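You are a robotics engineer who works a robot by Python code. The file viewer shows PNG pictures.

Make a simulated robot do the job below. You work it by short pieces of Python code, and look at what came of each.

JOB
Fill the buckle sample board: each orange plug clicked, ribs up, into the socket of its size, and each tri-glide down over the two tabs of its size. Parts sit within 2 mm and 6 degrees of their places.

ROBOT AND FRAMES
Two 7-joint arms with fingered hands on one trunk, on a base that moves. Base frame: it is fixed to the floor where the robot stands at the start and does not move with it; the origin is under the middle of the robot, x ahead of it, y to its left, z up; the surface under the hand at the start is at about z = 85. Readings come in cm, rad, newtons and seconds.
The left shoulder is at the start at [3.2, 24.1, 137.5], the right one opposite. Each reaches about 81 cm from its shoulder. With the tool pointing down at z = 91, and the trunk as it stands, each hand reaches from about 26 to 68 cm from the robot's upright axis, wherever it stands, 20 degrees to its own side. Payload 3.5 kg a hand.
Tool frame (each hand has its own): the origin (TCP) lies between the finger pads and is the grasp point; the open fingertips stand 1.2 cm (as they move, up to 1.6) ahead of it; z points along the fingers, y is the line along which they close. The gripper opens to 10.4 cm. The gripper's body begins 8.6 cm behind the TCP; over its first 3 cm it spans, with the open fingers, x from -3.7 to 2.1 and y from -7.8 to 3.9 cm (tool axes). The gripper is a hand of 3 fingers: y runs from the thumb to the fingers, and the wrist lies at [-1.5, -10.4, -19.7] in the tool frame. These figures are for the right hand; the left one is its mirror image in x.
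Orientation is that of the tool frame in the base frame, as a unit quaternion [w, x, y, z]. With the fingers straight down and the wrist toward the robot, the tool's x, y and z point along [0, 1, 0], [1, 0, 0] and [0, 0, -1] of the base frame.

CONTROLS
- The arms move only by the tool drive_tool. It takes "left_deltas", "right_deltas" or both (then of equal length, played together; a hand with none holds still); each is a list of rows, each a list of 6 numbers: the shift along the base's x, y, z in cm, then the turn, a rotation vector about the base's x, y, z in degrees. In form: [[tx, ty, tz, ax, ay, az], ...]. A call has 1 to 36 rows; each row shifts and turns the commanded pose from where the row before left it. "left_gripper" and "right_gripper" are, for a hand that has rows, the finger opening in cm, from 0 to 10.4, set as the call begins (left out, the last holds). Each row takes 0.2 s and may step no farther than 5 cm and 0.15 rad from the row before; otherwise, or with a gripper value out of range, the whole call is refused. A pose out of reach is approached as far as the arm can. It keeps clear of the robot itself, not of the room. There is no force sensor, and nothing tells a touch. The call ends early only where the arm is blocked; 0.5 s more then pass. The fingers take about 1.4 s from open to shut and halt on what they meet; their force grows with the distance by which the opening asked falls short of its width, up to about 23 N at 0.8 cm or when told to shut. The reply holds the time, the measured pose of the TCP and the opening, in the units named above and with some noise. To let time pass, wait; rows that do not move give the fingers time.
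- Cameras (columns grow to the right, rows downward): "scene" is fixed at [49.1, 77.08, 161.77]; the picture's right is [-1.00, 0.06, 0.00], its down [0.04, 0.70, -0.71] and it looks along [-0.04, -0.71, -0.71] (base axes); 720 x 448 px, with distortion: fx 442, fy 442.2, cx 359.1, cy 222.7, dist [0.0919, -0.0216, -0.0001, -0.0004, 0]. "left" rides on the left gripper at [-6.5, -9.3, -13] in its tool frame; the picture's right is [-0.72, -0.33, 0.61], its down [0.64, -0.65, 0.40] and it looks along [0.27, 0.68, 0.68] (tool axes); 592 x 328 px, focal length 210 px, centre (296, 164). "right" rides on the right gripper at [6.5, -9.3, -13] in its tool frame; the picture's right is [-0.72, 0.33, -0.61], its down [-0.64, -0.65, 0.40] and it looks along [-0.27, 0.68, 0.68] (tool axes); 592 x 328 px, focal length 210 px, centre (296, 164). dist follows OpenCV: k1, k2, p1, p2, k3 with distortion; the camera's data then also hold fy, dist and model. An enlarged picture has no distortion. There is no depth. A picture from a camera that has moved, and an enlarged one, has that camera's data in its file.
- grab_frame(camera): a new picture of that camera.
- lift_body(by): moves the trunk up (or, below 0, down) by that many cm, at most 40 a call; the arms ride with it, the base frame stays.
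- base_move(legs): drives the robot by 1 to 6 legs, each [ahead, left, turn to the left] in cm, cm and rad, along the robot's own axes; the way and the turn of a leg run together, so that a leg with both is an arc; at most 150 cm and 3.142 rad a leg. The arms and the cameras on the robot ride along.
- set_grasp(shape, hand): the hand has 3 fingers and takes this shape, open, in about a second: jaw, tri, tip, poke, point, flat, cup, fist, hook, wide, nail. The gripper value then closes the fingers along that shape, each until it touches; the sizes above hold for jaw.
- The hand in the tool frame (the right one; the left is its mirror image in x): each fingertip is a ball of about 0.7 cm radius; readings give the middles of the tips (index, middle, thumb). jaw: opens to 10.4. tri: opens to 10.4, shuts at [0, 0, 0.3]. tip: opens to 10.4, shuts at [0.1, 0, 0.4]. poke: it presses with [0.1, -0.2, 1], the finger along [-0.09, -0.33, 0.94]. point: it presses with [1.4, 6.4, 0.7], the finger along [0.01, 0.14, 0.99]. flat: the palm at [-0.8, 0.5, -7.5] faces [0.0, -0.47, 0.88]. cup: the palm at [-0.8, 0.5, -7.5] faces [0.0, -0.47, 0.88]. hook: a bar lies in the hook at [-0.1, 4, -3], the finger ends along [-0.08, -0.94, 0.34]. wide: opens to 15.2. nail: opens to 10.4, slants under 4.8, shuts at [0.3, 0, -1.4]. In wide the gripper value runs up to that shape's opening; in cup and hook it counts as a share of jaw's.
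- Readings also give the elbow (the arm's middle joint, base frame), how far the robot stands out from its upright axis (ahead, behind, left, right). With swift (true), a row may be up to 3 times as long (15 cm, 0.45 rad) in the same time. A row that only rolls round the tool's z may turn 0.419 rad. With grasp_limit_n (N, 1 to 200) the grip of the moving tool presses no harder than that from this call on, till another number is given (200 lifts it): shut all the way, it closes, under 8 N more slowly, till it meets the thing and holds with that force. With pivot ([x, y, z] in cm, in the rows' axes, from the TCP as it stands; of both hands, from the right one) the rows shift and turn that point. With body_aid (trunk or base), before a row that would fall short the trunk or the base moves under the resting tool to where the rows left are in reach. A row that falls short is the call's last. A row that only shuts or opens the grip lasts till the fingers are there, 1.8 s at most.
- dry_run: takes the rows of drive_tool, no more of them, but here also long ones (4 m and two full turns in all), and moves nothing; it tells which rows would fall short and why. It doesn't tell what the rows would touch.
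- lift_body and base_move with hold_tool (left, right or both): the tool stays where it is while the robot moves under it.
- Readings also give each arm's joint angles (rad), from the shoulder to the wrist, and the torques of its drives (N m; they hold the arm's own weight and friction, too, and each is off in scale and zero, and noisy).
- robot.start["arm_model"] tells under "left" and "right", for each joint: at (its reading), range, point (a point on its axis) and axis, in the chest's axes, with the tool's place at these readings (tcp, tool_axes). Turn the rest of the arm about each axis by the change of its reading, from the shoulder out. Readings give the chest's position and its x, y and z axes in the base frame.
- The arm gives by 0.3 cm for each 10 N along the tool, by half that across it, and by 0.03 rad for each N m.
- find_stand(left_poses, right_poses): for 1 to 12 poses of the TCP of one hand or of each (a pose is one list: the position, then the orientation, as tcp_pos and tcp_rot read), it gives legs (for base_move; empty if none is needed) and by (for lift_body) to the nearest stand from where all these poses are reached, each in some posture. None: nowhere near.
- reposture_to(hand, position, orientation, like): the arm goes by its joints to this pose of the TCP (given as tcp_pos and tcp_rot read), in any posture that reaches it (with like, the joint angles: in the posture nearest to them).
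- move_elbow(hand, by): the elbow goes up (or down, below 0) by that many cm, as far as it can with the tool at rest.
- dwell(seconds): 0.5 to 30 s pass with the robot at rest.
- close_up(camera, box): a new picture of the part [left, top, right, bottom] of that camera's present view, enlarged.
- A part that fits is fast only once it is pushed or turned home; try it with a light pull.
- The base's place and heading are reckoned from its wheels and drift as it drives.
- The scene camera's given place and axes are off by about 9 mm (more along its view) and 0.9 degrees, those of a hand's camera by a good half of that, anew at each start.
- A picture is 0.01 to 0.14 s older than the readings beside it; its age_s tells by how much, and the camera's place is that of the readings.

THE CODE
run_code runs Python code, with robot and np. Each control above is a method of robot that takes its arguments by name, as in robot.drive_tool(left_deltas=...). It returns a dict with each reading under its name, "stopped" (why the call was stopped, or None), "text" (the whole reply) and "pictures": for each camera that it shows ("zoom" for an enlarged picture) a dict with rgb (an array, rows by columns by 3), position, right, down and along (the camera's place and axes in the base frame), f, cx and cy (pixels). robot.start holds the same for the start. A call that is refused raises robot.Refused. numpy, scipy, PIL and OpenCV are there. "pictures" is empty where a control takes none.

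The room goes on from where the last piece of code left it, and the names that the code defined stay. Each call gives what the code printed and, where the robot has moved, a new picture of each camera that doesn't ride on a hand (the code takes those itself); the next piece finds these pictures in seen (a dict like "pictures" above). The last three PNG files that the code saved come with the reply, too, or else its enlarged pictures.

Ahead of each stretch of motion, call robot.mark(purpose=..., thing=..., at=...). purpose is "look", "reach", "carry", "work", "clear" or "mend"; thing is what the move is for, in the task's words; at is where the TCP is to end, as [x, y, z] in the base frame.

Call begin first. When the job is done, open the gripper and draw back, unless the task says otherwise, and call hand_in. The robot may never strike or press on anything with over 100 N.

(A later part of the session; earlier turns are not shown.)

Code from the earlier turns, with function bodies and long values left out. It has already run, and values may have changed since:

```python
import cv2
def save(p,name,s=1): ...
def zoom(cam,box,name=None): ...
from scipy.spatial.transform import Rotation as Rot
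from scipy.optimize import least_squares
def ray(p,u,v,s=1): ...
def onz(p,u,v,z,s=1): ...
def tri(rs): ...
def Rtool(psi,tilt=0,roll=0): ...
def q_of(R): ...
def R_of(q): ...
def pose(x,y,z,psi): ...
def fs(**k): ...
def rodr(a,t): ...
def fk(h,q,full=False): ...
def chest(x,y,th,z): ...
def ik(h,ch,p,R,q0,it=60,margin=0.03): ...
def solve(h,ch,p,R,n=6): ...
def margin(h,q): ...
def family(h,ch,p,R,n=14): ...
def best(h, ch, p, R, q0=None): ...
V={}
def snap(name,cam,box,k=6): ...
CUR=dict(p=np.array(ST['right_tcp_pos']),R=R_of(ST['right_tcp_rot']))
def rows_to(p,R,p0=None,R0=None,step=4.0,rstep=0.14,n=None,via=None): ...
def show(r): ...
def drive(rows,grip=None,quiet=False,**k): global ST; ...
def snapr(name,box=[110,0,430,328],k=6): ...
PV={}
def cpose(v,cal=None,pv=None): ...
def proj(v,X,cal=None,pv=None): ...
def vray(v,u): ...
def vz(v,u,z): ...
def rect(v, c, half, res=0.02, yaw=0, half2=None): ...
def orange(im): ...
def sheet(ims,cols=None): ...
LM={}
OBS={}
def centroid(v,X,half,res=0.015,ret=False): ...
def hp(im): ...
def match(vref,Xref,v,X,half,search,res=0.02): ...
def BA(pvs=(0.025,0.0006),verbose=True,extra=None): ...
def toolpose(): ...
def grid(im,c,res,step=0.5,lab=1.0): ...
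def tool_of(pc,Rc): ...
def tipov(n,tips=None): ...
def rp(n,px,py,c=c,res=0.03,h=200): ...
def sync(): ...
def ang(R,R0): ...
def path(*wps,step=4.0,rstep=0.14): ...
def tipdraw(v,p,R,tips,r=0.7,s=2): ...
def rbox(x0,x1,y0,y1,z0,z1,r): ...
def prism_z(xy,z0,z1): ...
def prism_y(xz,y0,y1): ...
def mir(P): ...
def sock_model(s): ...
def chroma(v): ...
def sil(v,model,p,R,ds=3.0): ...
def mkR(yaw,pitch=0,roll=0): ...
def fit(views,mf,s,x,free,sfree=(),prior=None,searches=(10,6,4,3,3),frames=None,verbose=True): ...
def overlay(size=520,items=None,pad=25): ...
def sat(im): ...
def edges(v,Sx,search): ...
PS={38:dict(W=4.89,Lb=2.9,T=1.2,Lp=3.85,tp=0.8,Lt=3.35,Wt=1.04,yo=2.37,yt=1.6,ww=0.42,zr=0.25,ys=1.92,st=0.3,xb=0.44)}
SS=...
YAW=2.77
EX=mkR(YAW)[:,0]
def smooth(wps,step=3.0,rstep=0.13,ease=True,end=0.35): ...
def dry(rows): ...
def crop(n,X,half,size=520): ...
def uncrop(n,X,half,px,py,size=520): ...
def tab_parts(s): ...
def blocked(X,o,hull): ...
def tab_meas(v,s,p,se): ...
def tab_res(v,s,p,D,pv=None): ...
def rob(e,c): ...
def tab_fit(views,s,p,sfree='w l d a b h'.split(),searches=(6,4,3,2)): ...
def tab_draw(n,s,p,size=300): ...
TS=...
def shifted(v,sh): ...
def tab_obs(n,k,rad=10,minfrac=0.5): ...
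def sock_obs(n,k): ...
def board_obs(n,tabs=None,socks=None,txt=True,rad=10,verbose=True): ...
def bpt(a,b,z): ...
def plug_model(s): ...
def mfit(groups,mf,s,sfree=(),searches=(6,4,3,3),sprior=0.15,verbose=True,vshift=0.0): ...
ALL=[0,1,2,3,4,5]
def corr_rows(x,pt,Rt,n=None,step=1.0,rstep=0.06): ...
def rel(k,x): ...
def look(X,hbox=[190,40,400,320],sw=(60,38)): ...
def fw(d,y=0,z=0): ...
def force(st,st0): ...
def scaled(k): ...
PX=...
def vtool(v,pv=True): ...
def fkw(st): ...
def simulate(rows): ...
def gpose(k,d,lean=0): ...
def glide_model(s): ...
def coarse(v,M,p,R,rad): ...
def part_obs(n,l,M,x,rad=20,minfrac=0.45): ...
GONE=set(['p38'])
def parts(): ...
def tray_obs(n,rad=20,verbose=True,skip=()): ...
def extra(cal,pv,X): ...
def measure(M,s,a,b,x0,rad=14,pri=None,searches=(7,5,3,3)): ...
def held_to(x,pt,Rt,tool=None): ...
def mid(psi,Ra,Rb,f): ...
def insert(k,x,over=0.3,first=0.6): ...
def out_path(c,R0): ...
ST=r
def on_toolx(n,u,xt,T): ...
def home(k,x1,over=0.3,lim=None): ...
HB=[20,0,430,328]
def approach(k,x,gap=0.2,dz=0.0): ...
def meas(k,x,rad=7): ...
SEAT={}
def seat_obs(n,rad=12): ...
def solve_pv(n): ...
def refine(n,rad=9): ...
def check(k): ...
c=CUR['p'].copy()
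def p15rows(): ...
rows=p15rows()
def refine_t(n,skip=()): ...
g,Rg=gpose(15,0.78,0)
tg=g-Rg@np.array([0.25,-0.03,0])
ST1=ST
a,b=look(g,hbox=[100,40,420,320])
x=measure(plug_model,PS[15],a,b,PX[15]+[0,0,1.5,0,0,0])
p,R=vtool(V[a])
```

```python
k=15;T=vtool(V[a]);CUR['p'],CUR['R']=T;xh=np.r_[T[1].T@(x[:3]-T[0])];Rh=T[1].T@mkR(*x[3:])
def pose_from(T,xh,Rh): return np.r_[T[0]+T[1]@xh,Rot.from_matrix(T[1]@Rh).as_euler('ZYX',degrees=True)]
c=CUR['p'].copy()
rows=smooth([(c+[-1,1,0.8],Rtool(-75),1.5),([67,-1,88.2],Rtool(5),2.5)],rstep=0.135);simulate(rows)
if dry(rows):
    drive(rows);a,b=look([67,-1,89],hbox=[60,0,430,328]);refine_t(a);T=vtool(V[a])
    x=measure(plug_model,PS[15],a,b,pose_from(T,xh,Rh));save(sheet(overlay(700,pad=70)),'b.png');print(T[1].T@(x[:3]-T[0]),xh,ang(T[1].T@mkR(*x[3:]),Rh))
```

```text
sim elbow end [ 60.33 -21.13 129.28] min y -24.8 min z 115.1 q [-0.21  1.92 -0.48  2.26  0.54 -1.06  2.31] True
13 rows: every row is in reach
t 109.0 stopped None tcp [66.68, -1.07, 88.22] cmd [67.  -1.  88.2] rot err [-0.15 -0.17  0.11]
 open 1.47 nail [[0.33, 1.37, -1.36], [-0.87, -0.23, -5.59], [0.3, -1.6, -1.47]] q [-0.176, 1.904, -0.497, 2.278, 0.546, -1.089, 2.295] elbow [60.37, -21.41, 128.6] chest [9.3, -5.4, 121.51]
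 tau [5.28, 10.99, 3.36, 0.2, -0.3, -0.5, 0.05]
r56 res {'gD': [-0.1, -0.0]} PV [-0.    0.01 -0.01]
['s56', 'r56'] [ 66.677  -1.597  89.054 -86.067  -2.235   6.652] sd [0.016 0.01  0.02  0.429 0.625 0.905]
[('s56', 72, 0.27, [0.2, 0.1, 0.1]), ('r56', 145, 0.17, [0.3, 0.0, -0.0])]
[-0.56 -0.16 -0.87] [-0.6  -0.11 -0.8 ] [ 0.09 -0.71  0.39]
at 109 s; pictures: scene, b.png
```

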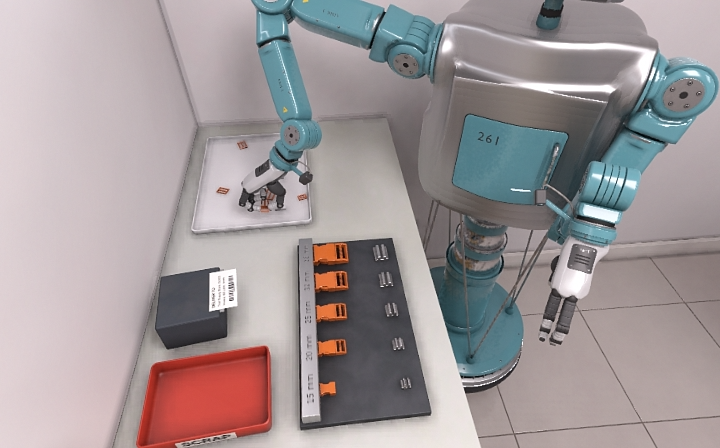

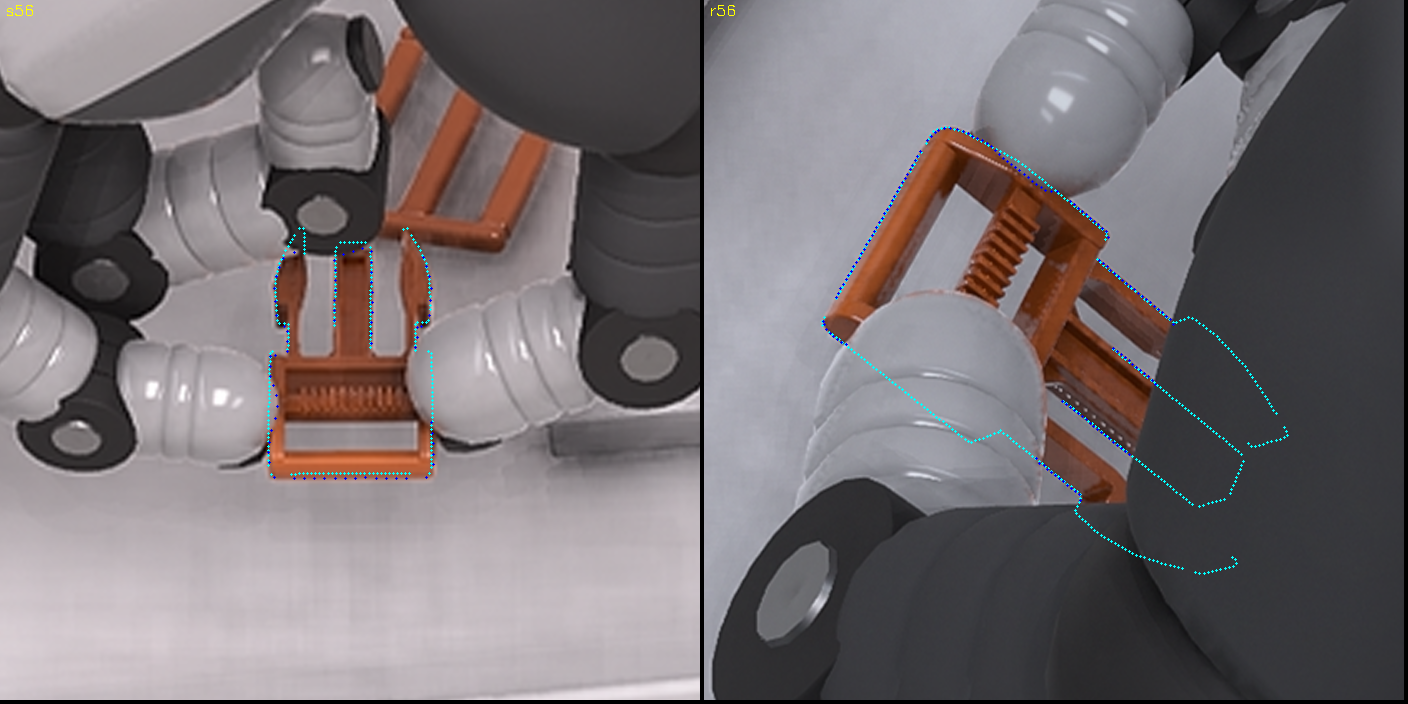

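```python
CUR['p'],CUR['R']=T
pt=LM['s15']-EX*(PS[k]['Lp']+0.8)-[0,0,0.05];tp_,tR=held_to(x,pt,mkR(YAW),T);print(tp_,ang(tR,Rtool(92.8)))
c=CUR['p'].copy();R0=CUR['R'].copy()
rows=smooth([(c+[-3,6,2.8],mid(0,R0,tR,0.2),3),([53,24,91.3],mid(0,R0,tR,0.75),3.8),([48,39,90.8],tR,3.8),(tp_+[0.1,-0.6,2.0],tR,2.5),(tp_+[0,0,0.9],tR,1.3),(tp_,tR,0.9)]);simulate(rows)
if dry(rows):
    robot.mark(purpose='carry',thing='15 mm plug',at=[float(q) for q in tp_]);drive(rows);ST0=ST
    x,o,t=meas(15,np.r_[pt,YAW,0,0],rad=16)
```

```text
[47.14 43.39 87.23] [-6.6   1.86  0.91]
sim elbow end [ 56.58   2.43 127.89] min y -21.3 min z 127.6 q [-1.12  2.54  0.86  1.52  1.58 -0.32  0.46] False
17 rows: every row is in reach
t 113.2 stopped None tcp [47.06, 43.37, 87.48] cmd [47.14 43.39 87.23] rot err [-0.33  0.04  0.2 ]
 open 1.47 nail [[0.33, 1.37, -1.36], [-0.88, -0.23, -5.76], [0.3, -1.6, -1.47]] q [1.122, 0.248, -0.789, 0.97, 0.838, -1.162, -0.058] elbow [47.9, 7.42, 106.6] chest [9.3, -5.39, 121.49]
 tau [16.11, 1.7, 3.04, 4.3, 0.04, 0.4, 0.11]
r57 PV [ 0.02 -0.09  0.11] {'x15b': [0.8, 1.2], 't20': [0.2, -0.2], 't15': [-2.2, -3.1], 'q20': [-1.8, 1.9]}
['s57', 'r57'] [47.857 43.451 88.141  4.333 -1.401  1.036] sd [0.013 0.021 0.032 0.514 0.914 1.16 ]
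[('s57', 6, 0.29, [0.1, -0.0, 0.0]), ('r57', 128, 0.19, [0.7, -0.0, -0.0])]
plug face [-2.96  0.08 -0.  ] tips [-0.68  0.15  0.05] yaw/pitch/roll [ 1.56 -1.4   1.04]
at 113 s; pictures: scene, a.png
```

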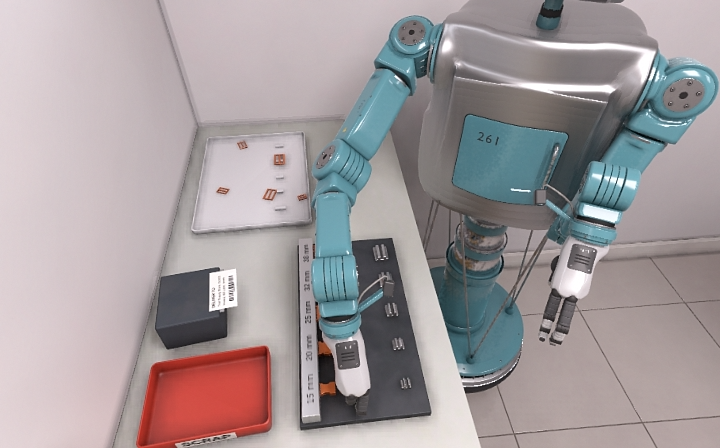

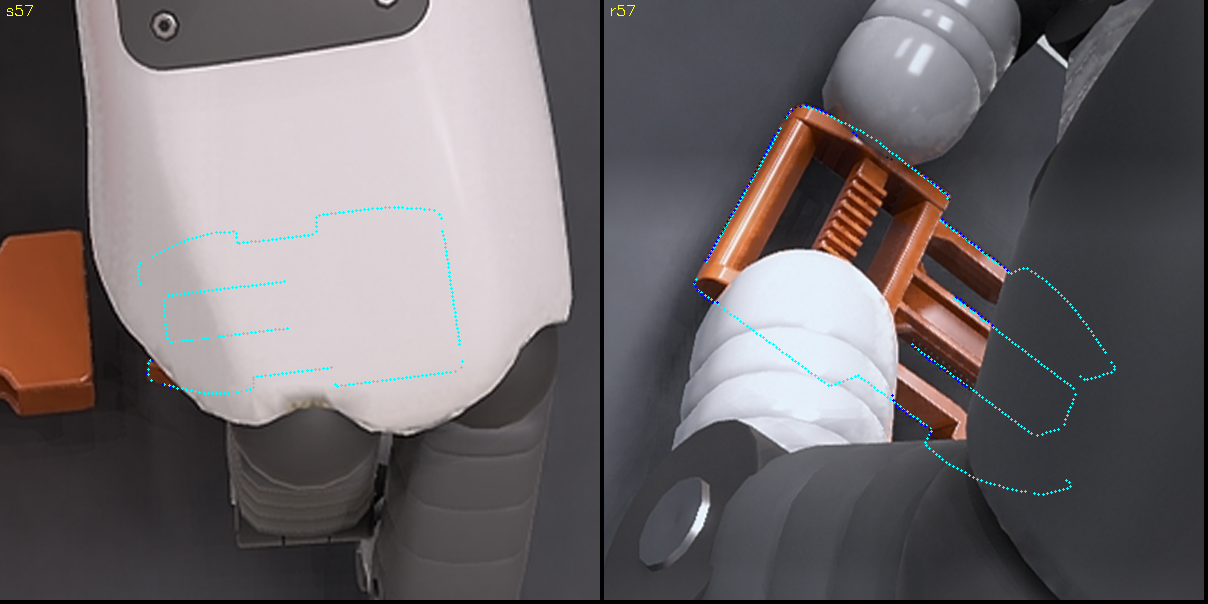

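```python
save(V['r57'],'a.png',0.5)
r=robot.grab_frame(camera='left');save(r['pictures']['left'],'b.png',2);print(r['pictures']['left']['position'],ST['left_tcp_pos'])
save(sheet([tab_draw('r57',TS[k_],LM['t%d'%k_],500) for k_ in(20,15)]+[crop('r57',LM['q20'],260,500)]),'c.png')
```

```text
[ 15.3   24.05 110.1 ] [13.27, 35.3, 97.07]
at 113 s; pictures: a.png, b.png, c.png
```

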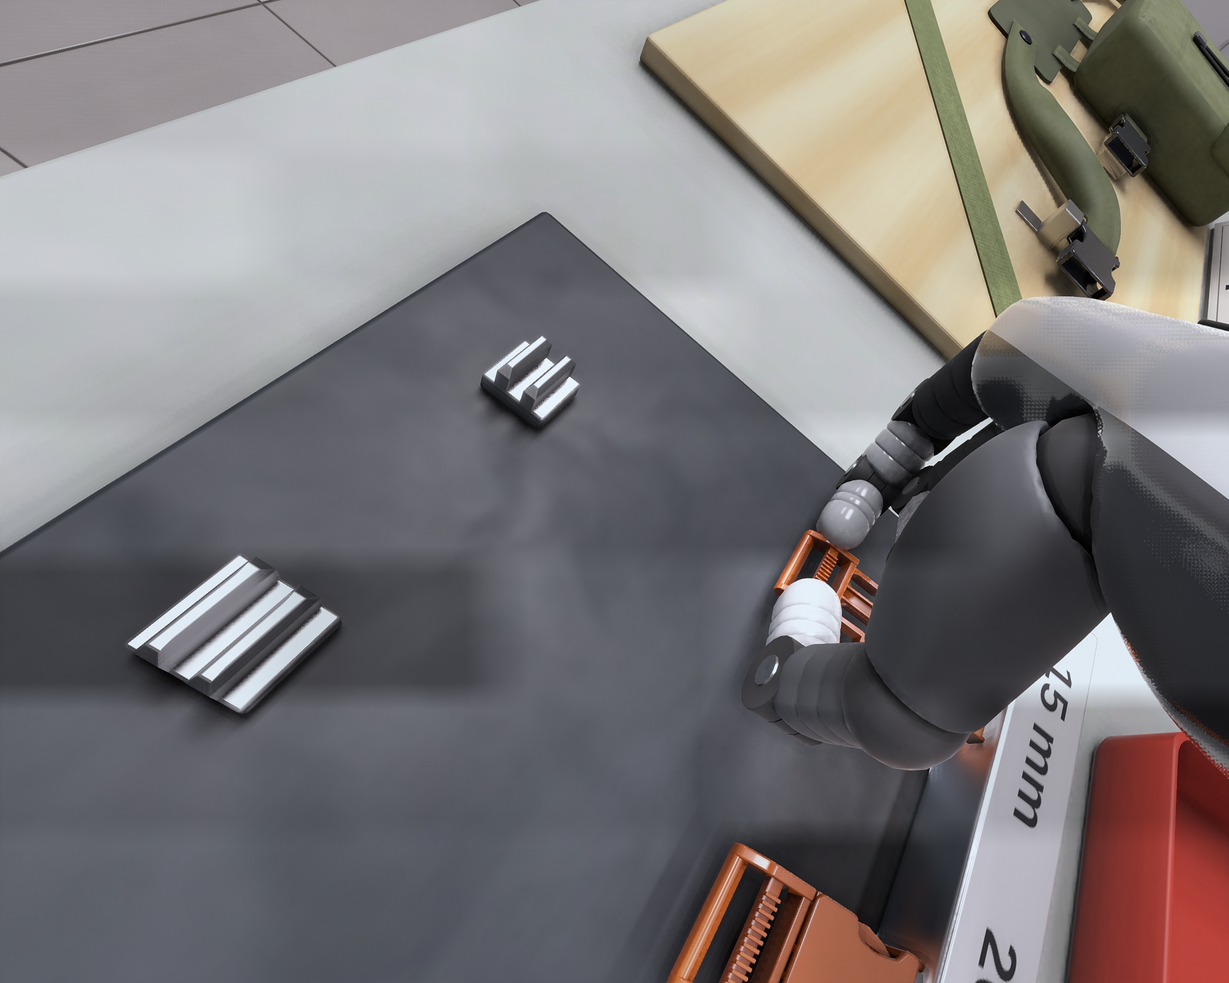

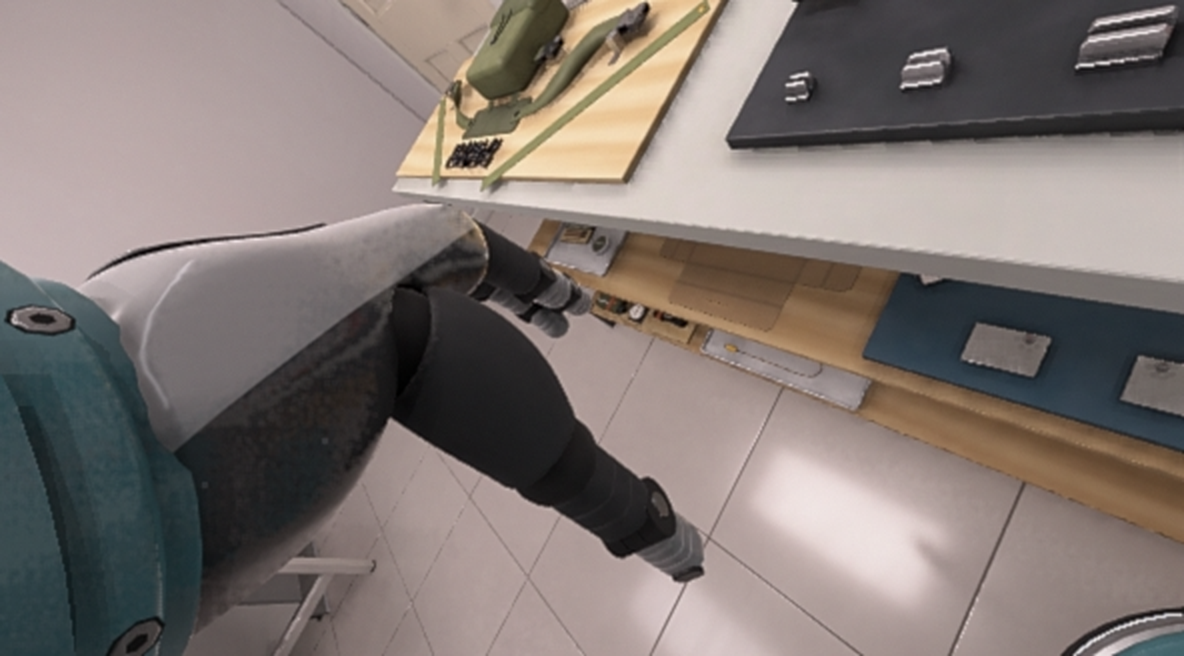

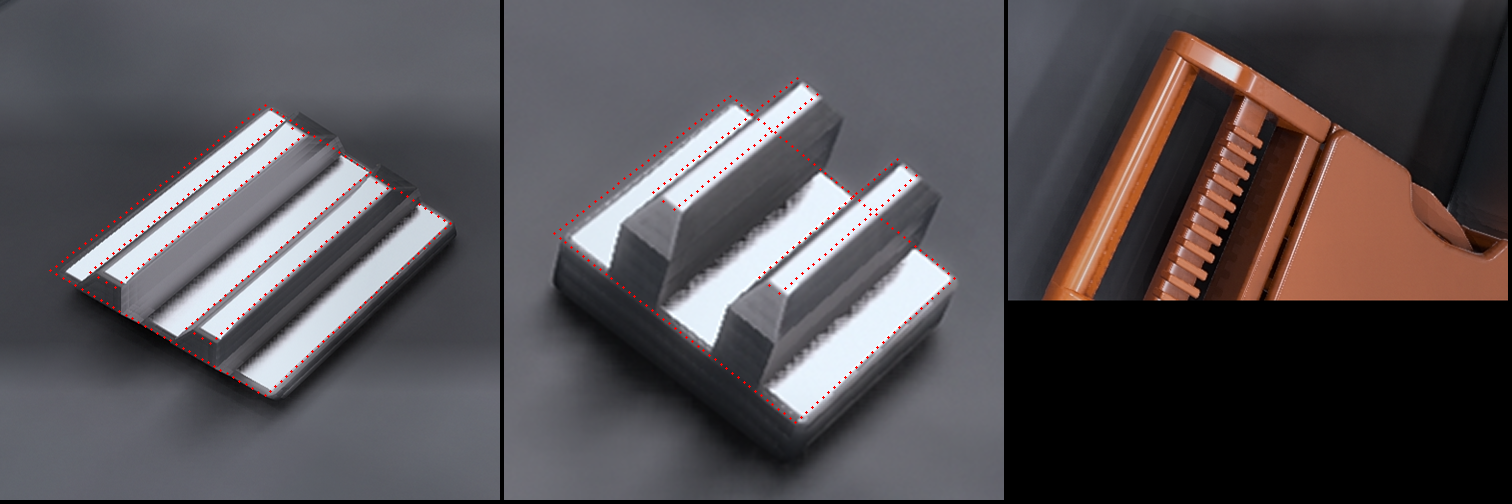

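```python
def tab_obs2(n,k,rad=12):
    v=V[n];s=TS[k];p=LM['t%d'%k];R=mkR(YAW);segs,hulls=tab_parts(s);pc,Rc=cpose(v)
    if (p-pc)@Rc[:,2]<3: return None
    Q=proj(v,np.vstack([segs.reshape(-1,3)]+hulls)@R.T+p);x0,y0=np.floor(Q.min(0)).astype(int)-10;x1,y1=np.ceil(Q.max(0)).astype(int)+10;H,W=v['rgb'].shape[:2]
    if x0-rad<0 or y0-rad<0 or x1+rad>W or y1+rad>H: return None
    ss=4;m=np.zeros(((y1-y0)*ss,(x1-x0)*ss),np.uint8);P=lambda X:np.round(((proj(v,X@R.T+p)-[x0,y0]+0.5)*ss-0.5)*16).astype(np.int32)
    ins=lambda F,d:F-np.sign(F-F.mean(0))*[d,d,0]
    cv2.fillConvexPoly(m,P(ins(segs[:4,0],0.03)),255,shift=4);o=R.T@(pc-p)
    for i in sorted((0,1),key=lambda i:-np.linalg.norm(hulls[i].mean(0)-o)):
        cv2.fillConvexPoly(m,cv2.convexHull(P(hulls[i])),60,shift=4);cv2.fillConvexPoly(m,P(ins(segs[4+4*i:8+4*i,0],0.01)),255,shift=4)
    T=cv2.resize(m,(x1-x0,y1-y0),interpolation=cv2.INTER_AREA).astype(np.float32);I=cv2.cvtColor(v['rgb'][y0-rad:y1+rad,x0-rad:x1+rad],cv2.COLOR_RGB2GRAY).astype(np.float32)
    C=cv2.matchTemplate(cv2.GaussianBlur(I,(0,0),1),cv2.GaussianBlur(T,(0,0),1),cv2.TM_CCOEFF_NORMED);_,mx,_,(i,j)=cv2.minMaxLoc(C)
    if min(i,j)<1 or max(i,j)>2*rad-1 or mx<0.8: return None
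    N=C[j-1:j+2,i-1:i+2];gr=np.array([N[1,2]-N[1,0],N[2,1]-N[0,1]])/2;hx=(N[2,2]-N[2,0]-N[0,2]+N[0,0])/4;Hs=np.array([[N[1,2]+N[1,0]-2*mx,hx],[hx,N[2,1]+N[0,1]-2*mx]])
    sh=np.array([i-rad,j-rad])+np.clip(-np.linalg.solve(Hs,gr),-1,1);return proj(v,p)+sh,sh,mx
for n in ['r0','r6','r11','r22','r47','r48','r50','r57']:
    print(n,[(k_,np.round(o[1],1).tolist(),round(o[2],2)) for k_ in TS for o in [tab_obs2(n,k_)] if o is not None])
```

```text
r0 [(38, [0.7, -1.5], 0.91), (32, [0.5, -1.0], 0.94), (25, [0.2, -0.2], 0.93), (20, [0.3, -0.2], 0.91), (15, [0.6, -0.3], 0.82)]
r6 [(38, [3.0, 0.8], 0.88), (32, [0.8, 1.2], 0.9), (25, [-0.7, 1.5], 0.83)]
r11 [(38, [2.3, -0.5], 0.91), (32, [0.4, 0.3], 0.89), (25, [-0.7, 0.6], 0.83)]
r22 [(32, [1.6, 0.0], 0.93), (25, [0.1, 0.4], 0.89)]
r47 [(20, [0.5, 1.4], 0.91)]
r48 [(25, [-2.1, 3.5], 0.9), (20, [-0.4, 0.9], 0.92)]
r50 [(25, [-2.0, 1.8], 0.89), (20, [-0.5, -0.0], 0.91)]
r57 [(20, [8.0, 0.9], 0.91), (15, [4.0, 1.5], 0.87)]
at 113 s; pictures: none, as the robot has not moved
```

```python
def refine(n,rad=14,skip=()):
    PV.pop(n,None)
    for it in range(2):
        board_obs(n,tabs=[],verbose=False,socks=[k for k in SS if k not in SEAT and k!=ACT]);seat_obs(n,14 if it==0 else 6)
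        for k in TS:
            OBS.pop((n,'t%d'%k),None)
            if 't%d'%k in skip: continue
            o=tab_obs2(n,k,rad if it==0 else 7)
            if o is not None:
                off=np.hypot(o[0][0]-V[n]['cx'],o[0][1]-V[n]['cy'])/V[n]['f'];OBS[n,'t%d'%k]=np.r_[o[0],0.8*(1+off**2)]
        res=solve_pv(n)
    print(n,'PV',PV.get(n,np.zeros(6))[:3],res)
ACT=15
refine('r57')
def hfit(pairs,mf,s,xh,Rh,searches=(6,4,3),sfree=(),last=True):
    """one seat in the hand over several (hand view, scene view) pairs; the hand views' poses float on their marks"""
    hs=[a for a,b in pairs];pv={a:PV.get(a,np.zeros(6)).copy() for a in hs};z=np.zeros(6);s=dict(s);s0=dict(s)
    MK={a:([LM[k[1]] for k in OBS if k[0]==a and k[1] in LM],[OBS[k] for k in OBS if k[0]==a and k[1] in LM]) for a in hs}
    def world(a,e,z):
        p,R=V[a]['p']+e[:3],Rot.from_rotvec(e[3:]).as_matrix()@V[a]['R'];tp,tR=tool_of(p,R);return tp+tR@(xh+z[:3]),tR@Rot.from_rotvec(z[3:]).as_matrix()@Rh
    nv=sum(len([n for n in pr if n]) for pr in pairs);bias=np.zeros(nv)
    for se in searches:
        D=[];M=mf(s)
        for a,b in pairs:
            PV[a]=pv[a];p,R=world(a,pv[a],z)
            for n in(a,b):
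                if n: Sx=sil(V[n],M,p,R);d=edges(V[n],Sx,se);ok=np.isfinite(d);Sx=Sx[ok];D.append((a,n,Sx,Sx[:,4:6]+d[ok,None]*Sx[:,6:8]))
        def f(w,raw=False):
            zz=w[:6];e={a:w[6+6*i:12+6*i] for i,a in enumerate(hs)};bb=w[6+6*len(hs):6+6*len(hs)+nv];ss=dict(s);ss.update(zip(sfree,w[6+6*len(hs)+nv:]));M=mf(ss) if sfree else M0
            off=np.cumsum([0]+[len(P) for P,_ in M]);PP=np.vstack([P for P,_ in M]);r=[];Wd={a:world(a,e[a],zz) for a in hs}
            for (a,n,Sx,U),b_ in zip(D,bb):
                p,R=Wd[a];Q=proj(V[n],PP@R.T+p,pv=e);k=Sx[:,0].astype(int);A=Q[off[k]+Sx[:,1].astype(int)];B=Q[off[k]+Sx[:,2].astype(int)]
                r.append(((A+(B-A)*Sx[:,3:4]-U)*Sx[:,6:8]).sum(1)+b_)
            if raw: return r
            out=[rob(q*(2.0 if V[n]['cam']=='scene' else 1),max(.7,se/4))/2 for q,(a,n,_,_) in zip(r,D)]+[bb/0.4,[(ss[k]-s0[k])/(0.02*abs(s0[k])+0.005) for k in sfree]]
            for a in hs:
                out+=[e[a][:3]/0.07,e[a][3:]/0.001]
                if MK[a][0]: U=np.array(MK[a][1]);out.append(rob(np.linalg.norm((proj(V[a],np.array(MK[a][0]),pv=e)-U[:,:2])/U[:,2:],axis=1),1.5))
            return np.concatenate(out)
        M0=M;sol=least_squares(f,np.concatenate([z]+[pv[a] for a in hs]+[bias,[s[k] for k in sfree]]),x_scale='jac',max_nfev=12);w=sol.x;res=f(w,True)
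        z=w[:6];pv={a:w[6+6*i:12+6*i] for i,a in enumerate(hs)};bias=w[6+6*len(hs):6+6*len(hs)+nv];s.update(zip(sfree,w[6+6*len(hs)+nv:]))
    PV.update(pv);sd=np.sqrt(np.diag(np.linalg.pinv(sol.jac.T@sol.jac)))
    print('seat',np.round(xh+z[:3],3),'sd',np.round(sd[:3],3),np.degrees(sd[3:6]),[(n,len(r),round(float(np.median(np.abs(r))),2)) for (a,n,_,_),r in zip(D,res) if len(r)])
    Wd={a:world(a,pv[a],z) for a in hs};fit.last=([n for _,n,_,_ in D[-2:]],mf(s),{n:Wd[a] for a,n,_,_ in D[-2:]},[(n,Sx,U) for _,n,Sx,U in D[-2:]])
    p,R=Wd[hs[-1]];return np.r_[p,Rot.from_matrix(R).as_euler('ZYX',degrees=True)],xh+z[:3],Rot.from_rotvec(z[3:]).as_matrix()@Rh
HP=[('r55','s55'),('r56','s56'),('r57','s57')]
x,xh,Rh=hfit(HP,plug_model,PS[15],xh,Rh,searches=(8,5,3,3));rel(15,x);save(sheet(overlay(600,pad=40)),'a.png');print({a:PV[a][:3] for a,b in HP})
```

```text
r57 PV [-0.01 -0.12  0.14] {'x15b': [0.7, 0.7], 'q20': [0.1, 0.3], 't20': [-0.3, -1.3], 't15': [-0.3, 0.0]}
seat [-0.61 -0.09 -0.78] sd [0.01 0.02 0.03] [0.63 0.39 0.29] [('r55', 146, 0.25), ('s55', 50, 0.15), ('r56', 144, 0.32), ('s56', 73, 0.13), ('r57', 129, 1.89), ('s57', 6, 1.18)]
plug face [-3.02  0.08 -0.04] tips [-0.74  0.1  -0.05] yaw/pitch/roll [0.41 0.37 0.26]
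{'r55': array([ 0.13, -0.02, -0.01]), 'r56': array([-0.07,  0.05,  0.  ]), 'r57': array([-0.01, -0.11,  0.14])}
at 113 s; pictures: a.png
```

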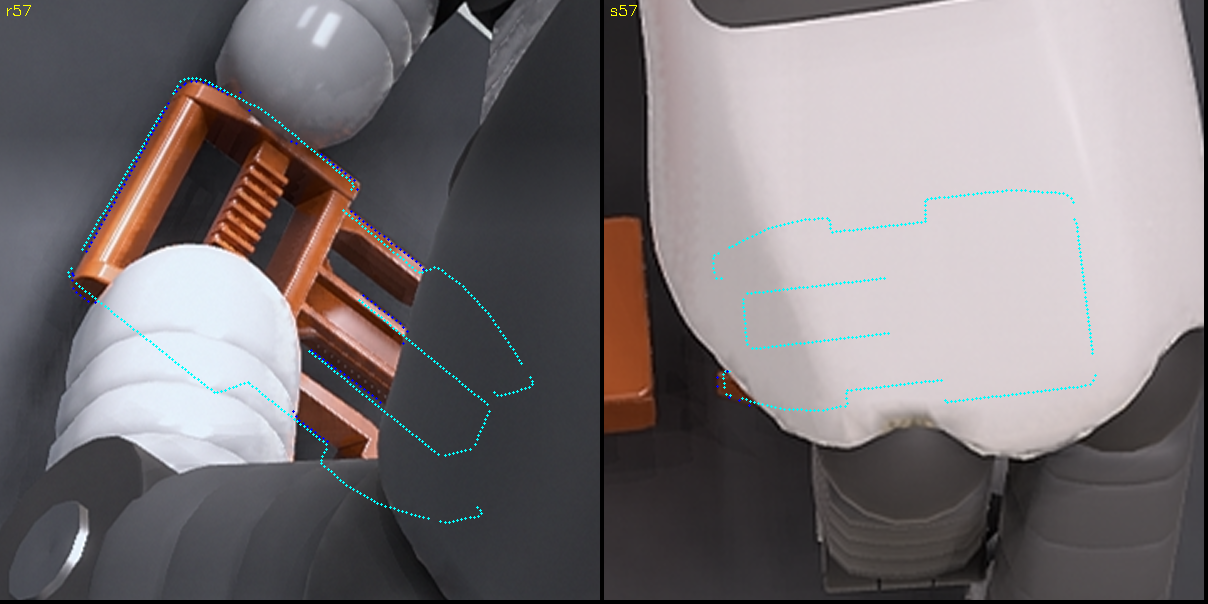

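```python
xs,_=mfit([[['s57','r57'],x,ALL,{3:0.6,4:0.6,5:0.6}]],plug_model,PS[15],searches=(6,4,3,2),vshift=0.2);x=xs[0];rel(15,x)
tipw=x[:3]+mkR(*x[3:])@[PS[15]['Lp'],PS[15]['yt'],0];u=proj(V['s57'],tipw)
im=crop('s57',tipw,30,700);kk=700/60
for Q,col in [(proj(V['s57'],x[:3]+plug_model(PS[15])[7][0]@mkR(*x[3:]).T),(0,255,255))]:
    for q in Q: cv2.circle(im,tuple(((q-u)*kk+350).round().astype(int)),2,col,-1)
save(sheet([im,overlay(700,pad=30)[1]]),'a.png')
```

```text
['s57', 'r57'] [47.829 43.45  88.145  4.076 -0.23   0.267] sd [0.011 0.017 0.026 0.353 0.517 0.556]
[('s57', 6, 0.41, [0.1, -0.0, 0.0]), ('r57', 125, 0.23, [0.6, -0.0, -0.0])]
plug face [-2.99  0.08 -0.  ] tips [-0.71  0.14  0.01] yaw/pitch/roll [ 1.31 -0.23  0.27]
at 113 s; pictures: a.png
```

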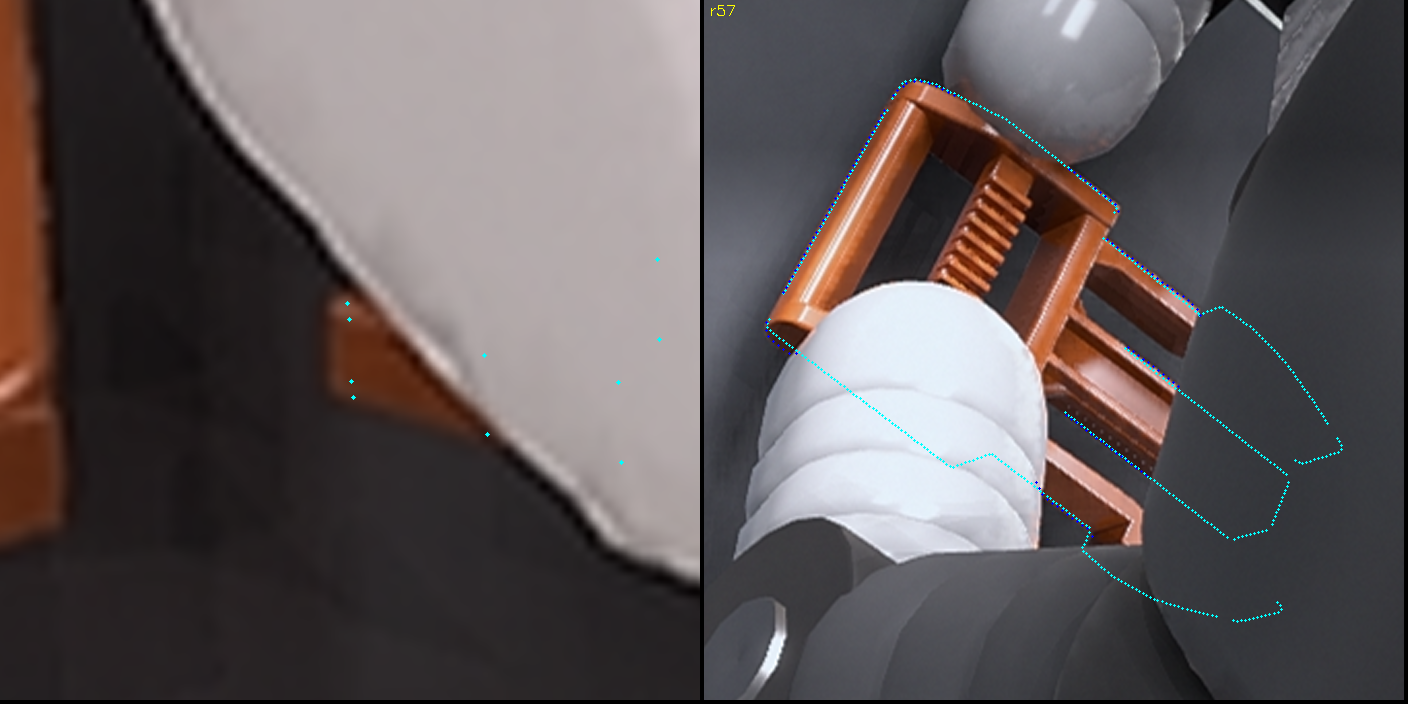

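```python
def meas15(x0):
    a,b=look(x0[:3],hbox=HB);refine(a);x0=np.array(x0,float);rs=[]
    T=vtool(V[a]);x0=pose_from(T,SEAT15[0],SEAT15[1])
    xs,_=mfit([[[b,a],x0,ALL,{0:0.1,1:0.1,2:0.1,3:0.6,4:0.6,5:0.6}]],plug_model,PS[15],searches=(9,6,4,3,2),vshift=0.2);x=xs[0];o,t=rel(15,x)
    tipw=x[:3]+mkR(*x[3:])@[PS[15]['Lp'],PS[15]['yt'],0];u=proj(V[b],tipw);im=crop(b,tipw,30,600)
    for q in proj(V[b],x[:3]+plug_model(PS[15])[7][0]@mkR(*x[3:]).T): cv2.circle(im,tuple(((q-u)*10+300).round().astype(int)),2,(0,255,255),-1)
    save(sheet([im,overlay(600,pad=30)[1]]),'a.png');meas.v=a;return x,o,t
T=vtool(V['r57']);SEAT15=(T[1].T@(x[:3]-T[0]),T[1].T@mkR(*x[3:]))
pt=LM['s15']-EX*(PS[15]['Lp']+0.2)+[0,0,0.02];drive(corr_rows(x,pt,mkR(YAW+0.3),n=2))
x,o,t=meas15(x)
```

```text
t 114.0 stopped None tcp [47.61, 43.27, 87.54] cmd [47.65 43.33 87.26] rot err [ 0.05 -0.22  0.29]
 open 1.47 nail [[0.33, 1.37, -1.36], [-0.88, -0.23, -5.76], [0.3, -1.6, -1.47]] q [1.121, 0.257, -0.784, 0.974, 0.836, -1.164, -0.051] elbow [48.44, 7.36, 107.08] chest [9.3, -5.39, 121.49]
 tau [16.63, 1.57, 2.96, 4.16, 0.09, 0.38, 0.12]
r58 PV [-0.03  0.12 -0.01] {'x15b': [-0.0, 0.3], 'q20': [0.7, -0.9], 't20': [-0.2, -1.5], 't15': [-0.1, 0.5]}
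['s58', 'r58'] [48.384 43.294 88.213  3.639 -0.623  0.567] sd [0.012 0.02  0.031 0.337 0.478 0.549]
[('s58', 4, 0.64, [0.0, -0.0, 0.0]), ('r58', 131, 0.18, [0.8, -0.0, 0.0])]
plug face [-2.44 -0.1   0.07] tips [-0.16 -0.06  0.09] yaw/pitch/roll [ 0.87 -0.62  0.57]
at 114 s; pictures: scene, a.png
```

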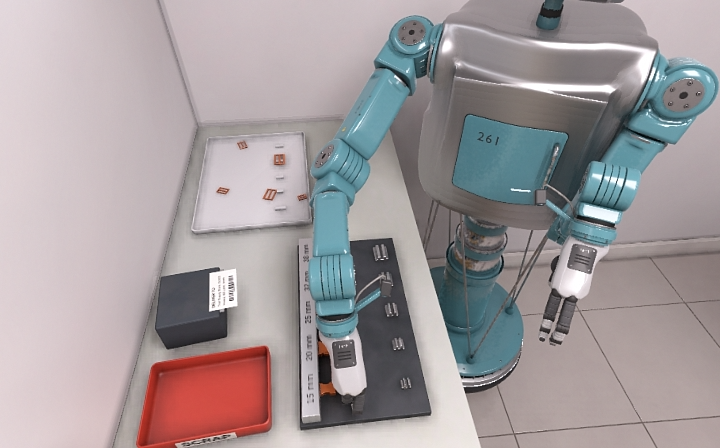

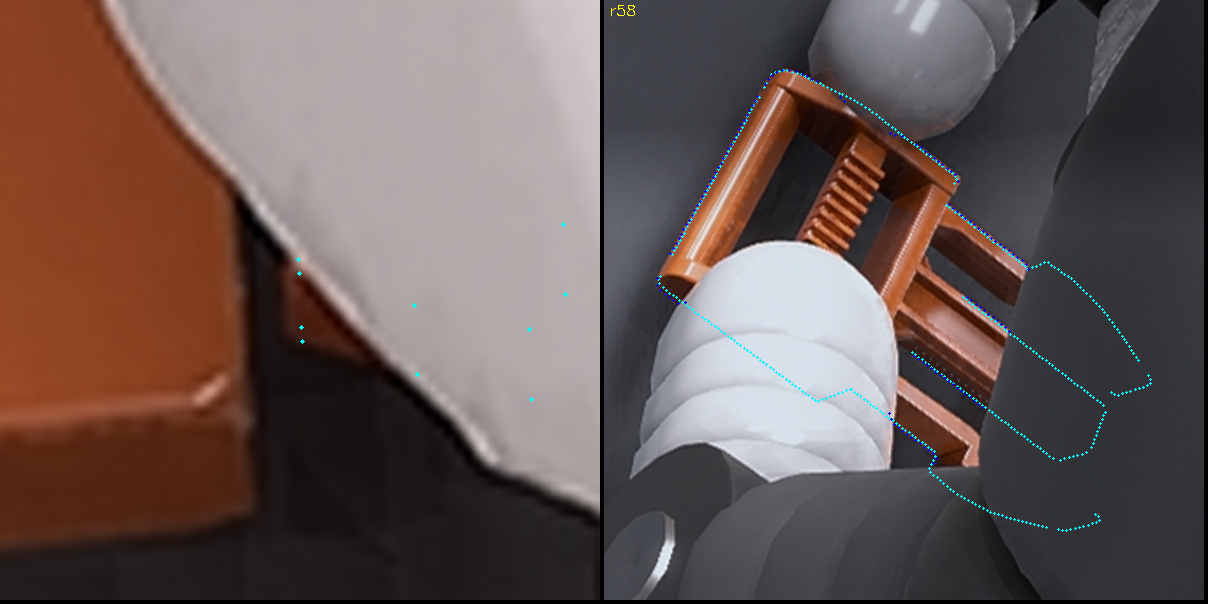

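```python
T=vtool(V[meas.v]);SEAT15=(T[1].T@(x[:3]-T[0]),SEAT15[1])
drive([fw(0.02,0.03,-0.09)])
x,o,t=meas15(x)
```

```text
t 114.7 stopped None tcp [47.57, 43.29, 87.23] cmd [47.67 43.36 87.17] rot err [ 0.05 -0.22  0.29]
 open 1.47 nail [[0.33, 1.37, -1.36], [-0.88, -0.23, -5.76], [0.3, -1.6, -1.47]] q [1.122, 0.253, -0.784, 0.963, 0.836, -1.161, -0.054] elbow [48.29, 7.59, 106.71] chest [9.3, -5.4, 121.49]
 tau [16.97, 0.71, 3.17, 3.76, 0.19, 0.43, 0.04]
r59 PV [-0.05 -0.11  0.09] {'x15b': [0.4, 0.8], 'q20': [-0.0, -0.1], 't20': [-0.6, -1.0], 't15': [-0.1, -0.0]}
['s59', 'r59'] [48.403 43.339 88.105  3.626 -0.648  0.401] sd [0.012 0.021 0.032 0.331 0.479 0.546]
[('s59', 4, 0.67, [0.0, -0.0, 0.0]), ('r59', 127, 0.15, [0.7, -0.0, -0.0])]
plug face [-2.42 -0.05 -0.04] tips [-0.14 -0.02 -0.01] yaw/pitch/roll [ 0.86 -0.65  0.4 ]
at 115 s; pictures: scene, a.png
```

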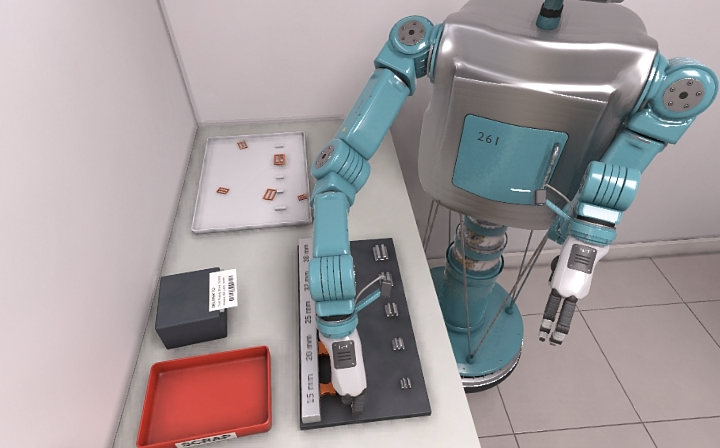

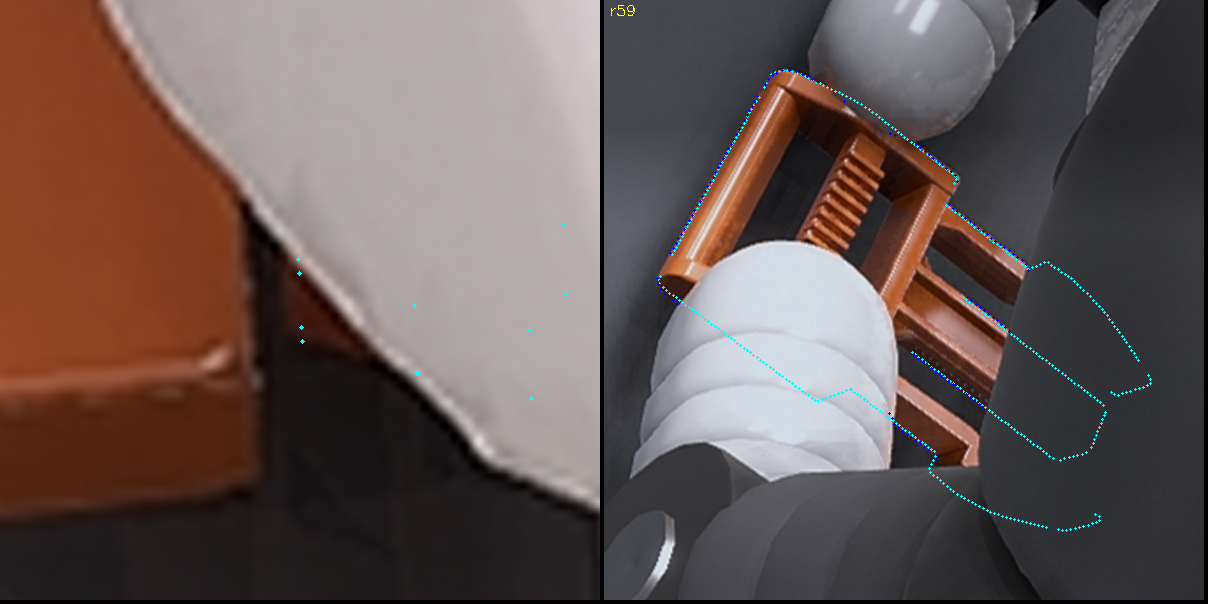

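```python
robot.mark(purpose='work',thing='15 mm plug',at=[float(q) for q in CUR['p']+EX*2.4]);ST2=ST
drive([fw(0.15,0,0.02),fw(0.2,0,0.0)]);print('force',force(ST,ST2))
x,o,t=meas15(x)
```

```text
t 115.3 stopped None tcp [47.98, 43.34, 87.37] cmd [48.02 43.38 87.19] rot err [ 0.05 -0.22  0.29]
 open 1.47 nail [[0.33, 1.37, -1.36], [-0.88, -0.23, -5.76], [0.3, -1.6, -1.47]] q [1.124, 0.255, -0.782, 0.951, 0.841, -1.155, -0.068] elbow [48.23, 7.55, 107.01] chest [9.3, -5.4, 121.49]
 tau [16.9, 1.2, 3.18, 3.9, 0.16, 0.41, 0.05]
force [ 0.25 -0.29  0.24]
r60 PV [ 0.02  0.08 -0.01] {'x15b': [0.1, 0.4], 'q20': [0.5, -1.0], 't20': [-0.2, -1.3], 't15': [-0.1, 0.6]}
['s60', 'r60'] [48.747 43.345 88.049  3.751 -0.791  0.528] sd [0.023 0.046 0.072 0.38  0.549 0.568]
[('r60', 122, 0.32, [0.5, 0.0, -0.0])]
plug face [-2.08 -0.07 -0.1 ] tips [ 0.2  -0.03 -0.07] yaw/pitch/roll [ 0.98 -0.79  0.53]
at 115 s; pictures: scene, a.png
```

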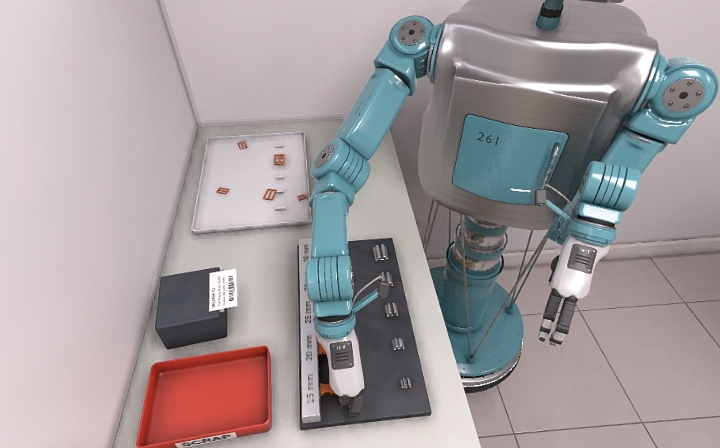

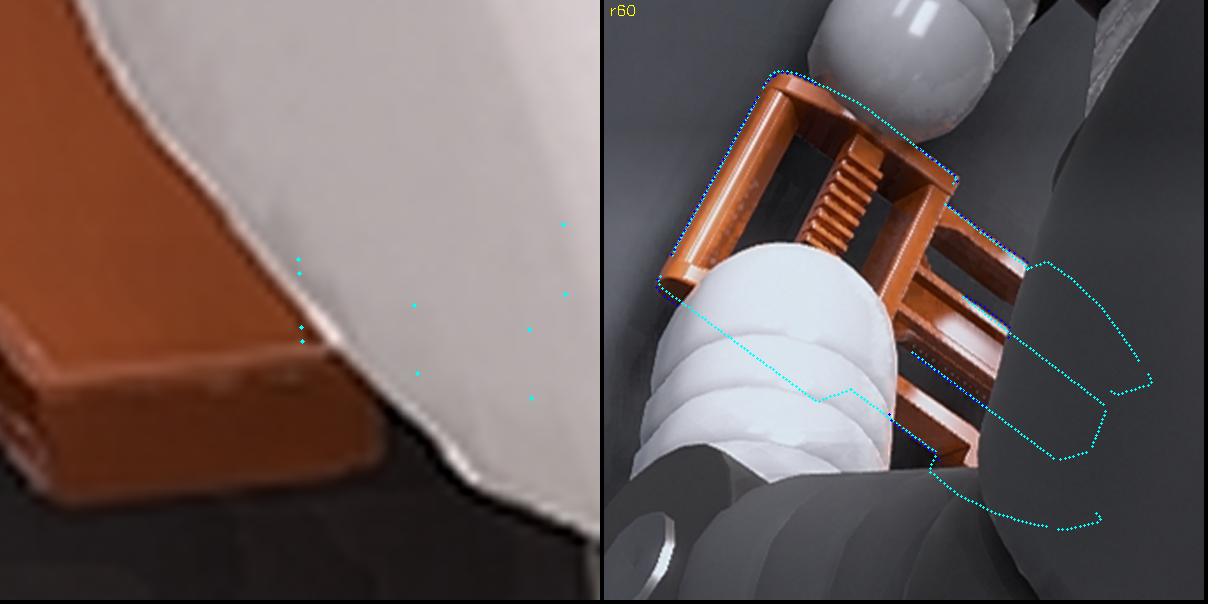

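```python
drive([fw(0.4,0.02,0.01),fw(0.45,0.01,0.01),fw(0.45),fw(0.45),fw(0.35),fw(0.25)],grasp_limit_n=6.5);print('force',force(ST,ST2))
x2=check(15)
```

```text
t 116.8 stopped None tcp [50.19, 43.49, 87.43] cmd [50.36 43.52 87.21] rot err [ 0.04 -0.01 -0.07]
 open 1.39 nail [[0.54, 1.36, -1.34], [-0.92, -0.22, -5.83], [0.43, -1.52, -1.53]] q [1.154, 0.257, -0.759, 0.862, 0.873, -1.134, -0.143] elbow [48.44, 7.92, 107.76] chest [9.28, -5.39, 121.49]
 tau [16.61, 3.77, 2.58, 2.8, -0.37, 0.23, -0.04]
force [ 2.99 -1.33 -0.76]
r61 PV [ 0.04 -0.01  0.02] {'x20a': [0.0, 0.1], 'q20': [0.2, -0.0]}
['s61', 'r61'] [50.609 43.466 88.137  3.584 -0.829  0.615] sd [0.015 0.028 0.044 0.702 0.963 0.96 ]
[('r61', 69, 0.73, [0.3, -0.0, 0.0])]
plug face [-0.21 -0.03 -0.01] tips [ 2.07 -0.    0.03] yaw/pitch/roll [ 0.81 -0.83  0.61]
at 117 s; pictures: scene, b.png
```

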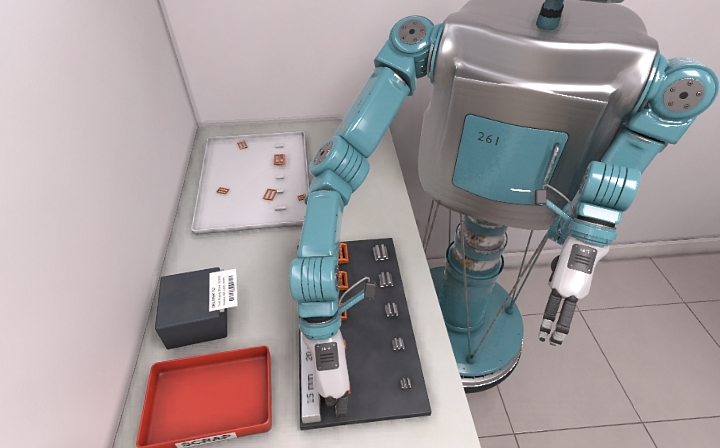

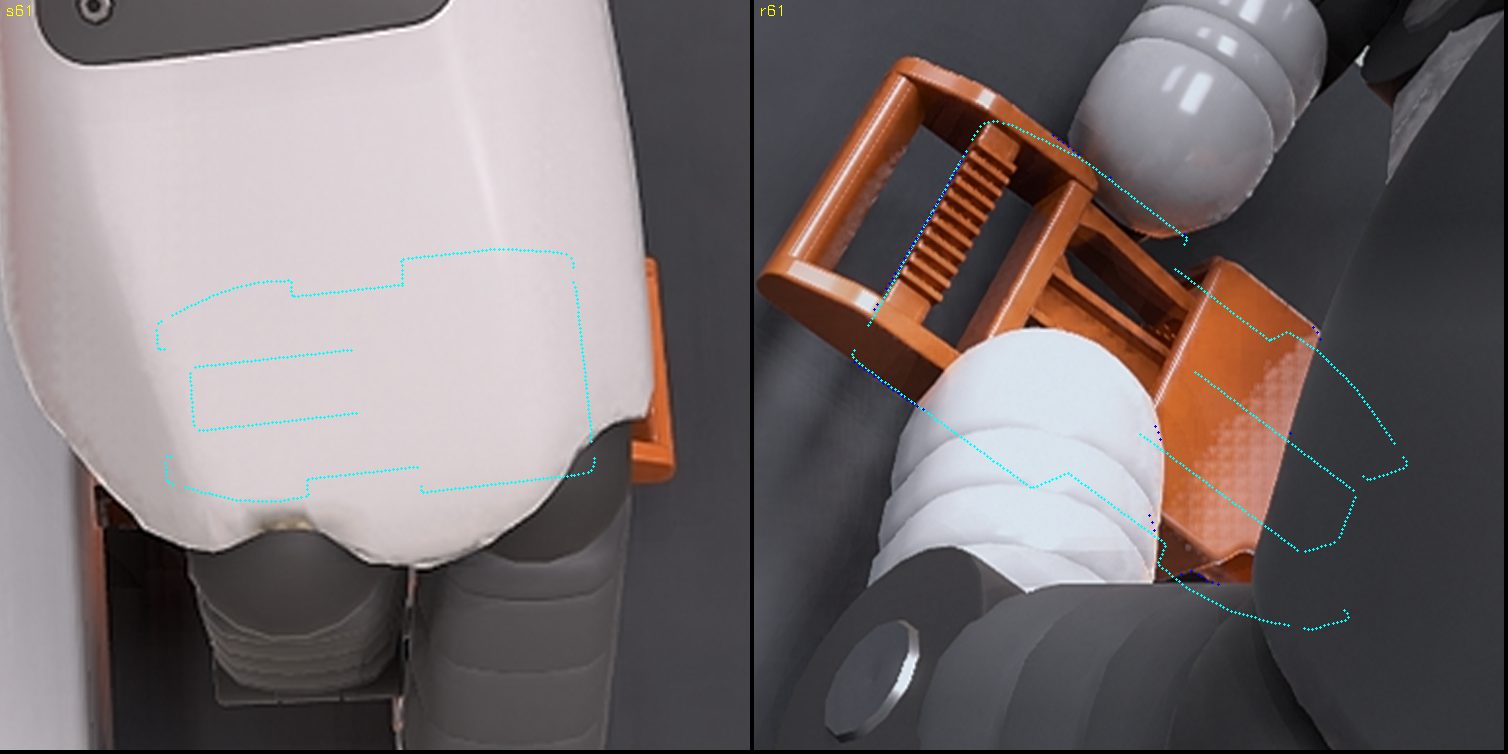

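```python
a,b='r61','s61'
xs,_=mfit([[[b,a],np.r_[LM['s15']-EX*1.0,YAW,0,0],ALL,{1:0.05,2:0.05,3:1,4:1,5:1}]],plug_model,PS[15],searches=(14,10,6,4,3),vshift=0.2);x=xs[0];rel(15,x);save(sheet(overlay(600,pad=50)),'b.png')
T=vtool(V[a]);print(T[0],T[0]+np.array(ST['right_fingertips'])@T[1].T)
```

```text
['s61', 'r61'] [49.86  43.415 88.097  2.42  -0.583  0.388] sd [0.009 0.018 0.03  0.314 0.63  0.8  ]
[('s61', 27, 0.12, [-0.1, -0.0, 0.0]), ('r61', 141, 0.56, [0.5, -0.0, 0.0])]
plug face [-0.96 -0.05 -0.05] tips [ 1.32 -0.06 -0.03] yaw/pitch/roll [-0.35 -0.58  0.39]
[50.38 43.47 87.36] [[49.82 44.96 88.56]
 [51.52 43.98 93.13]
 [50.07 42.12 89.08]]
at 117 s; pictures: b.png
```

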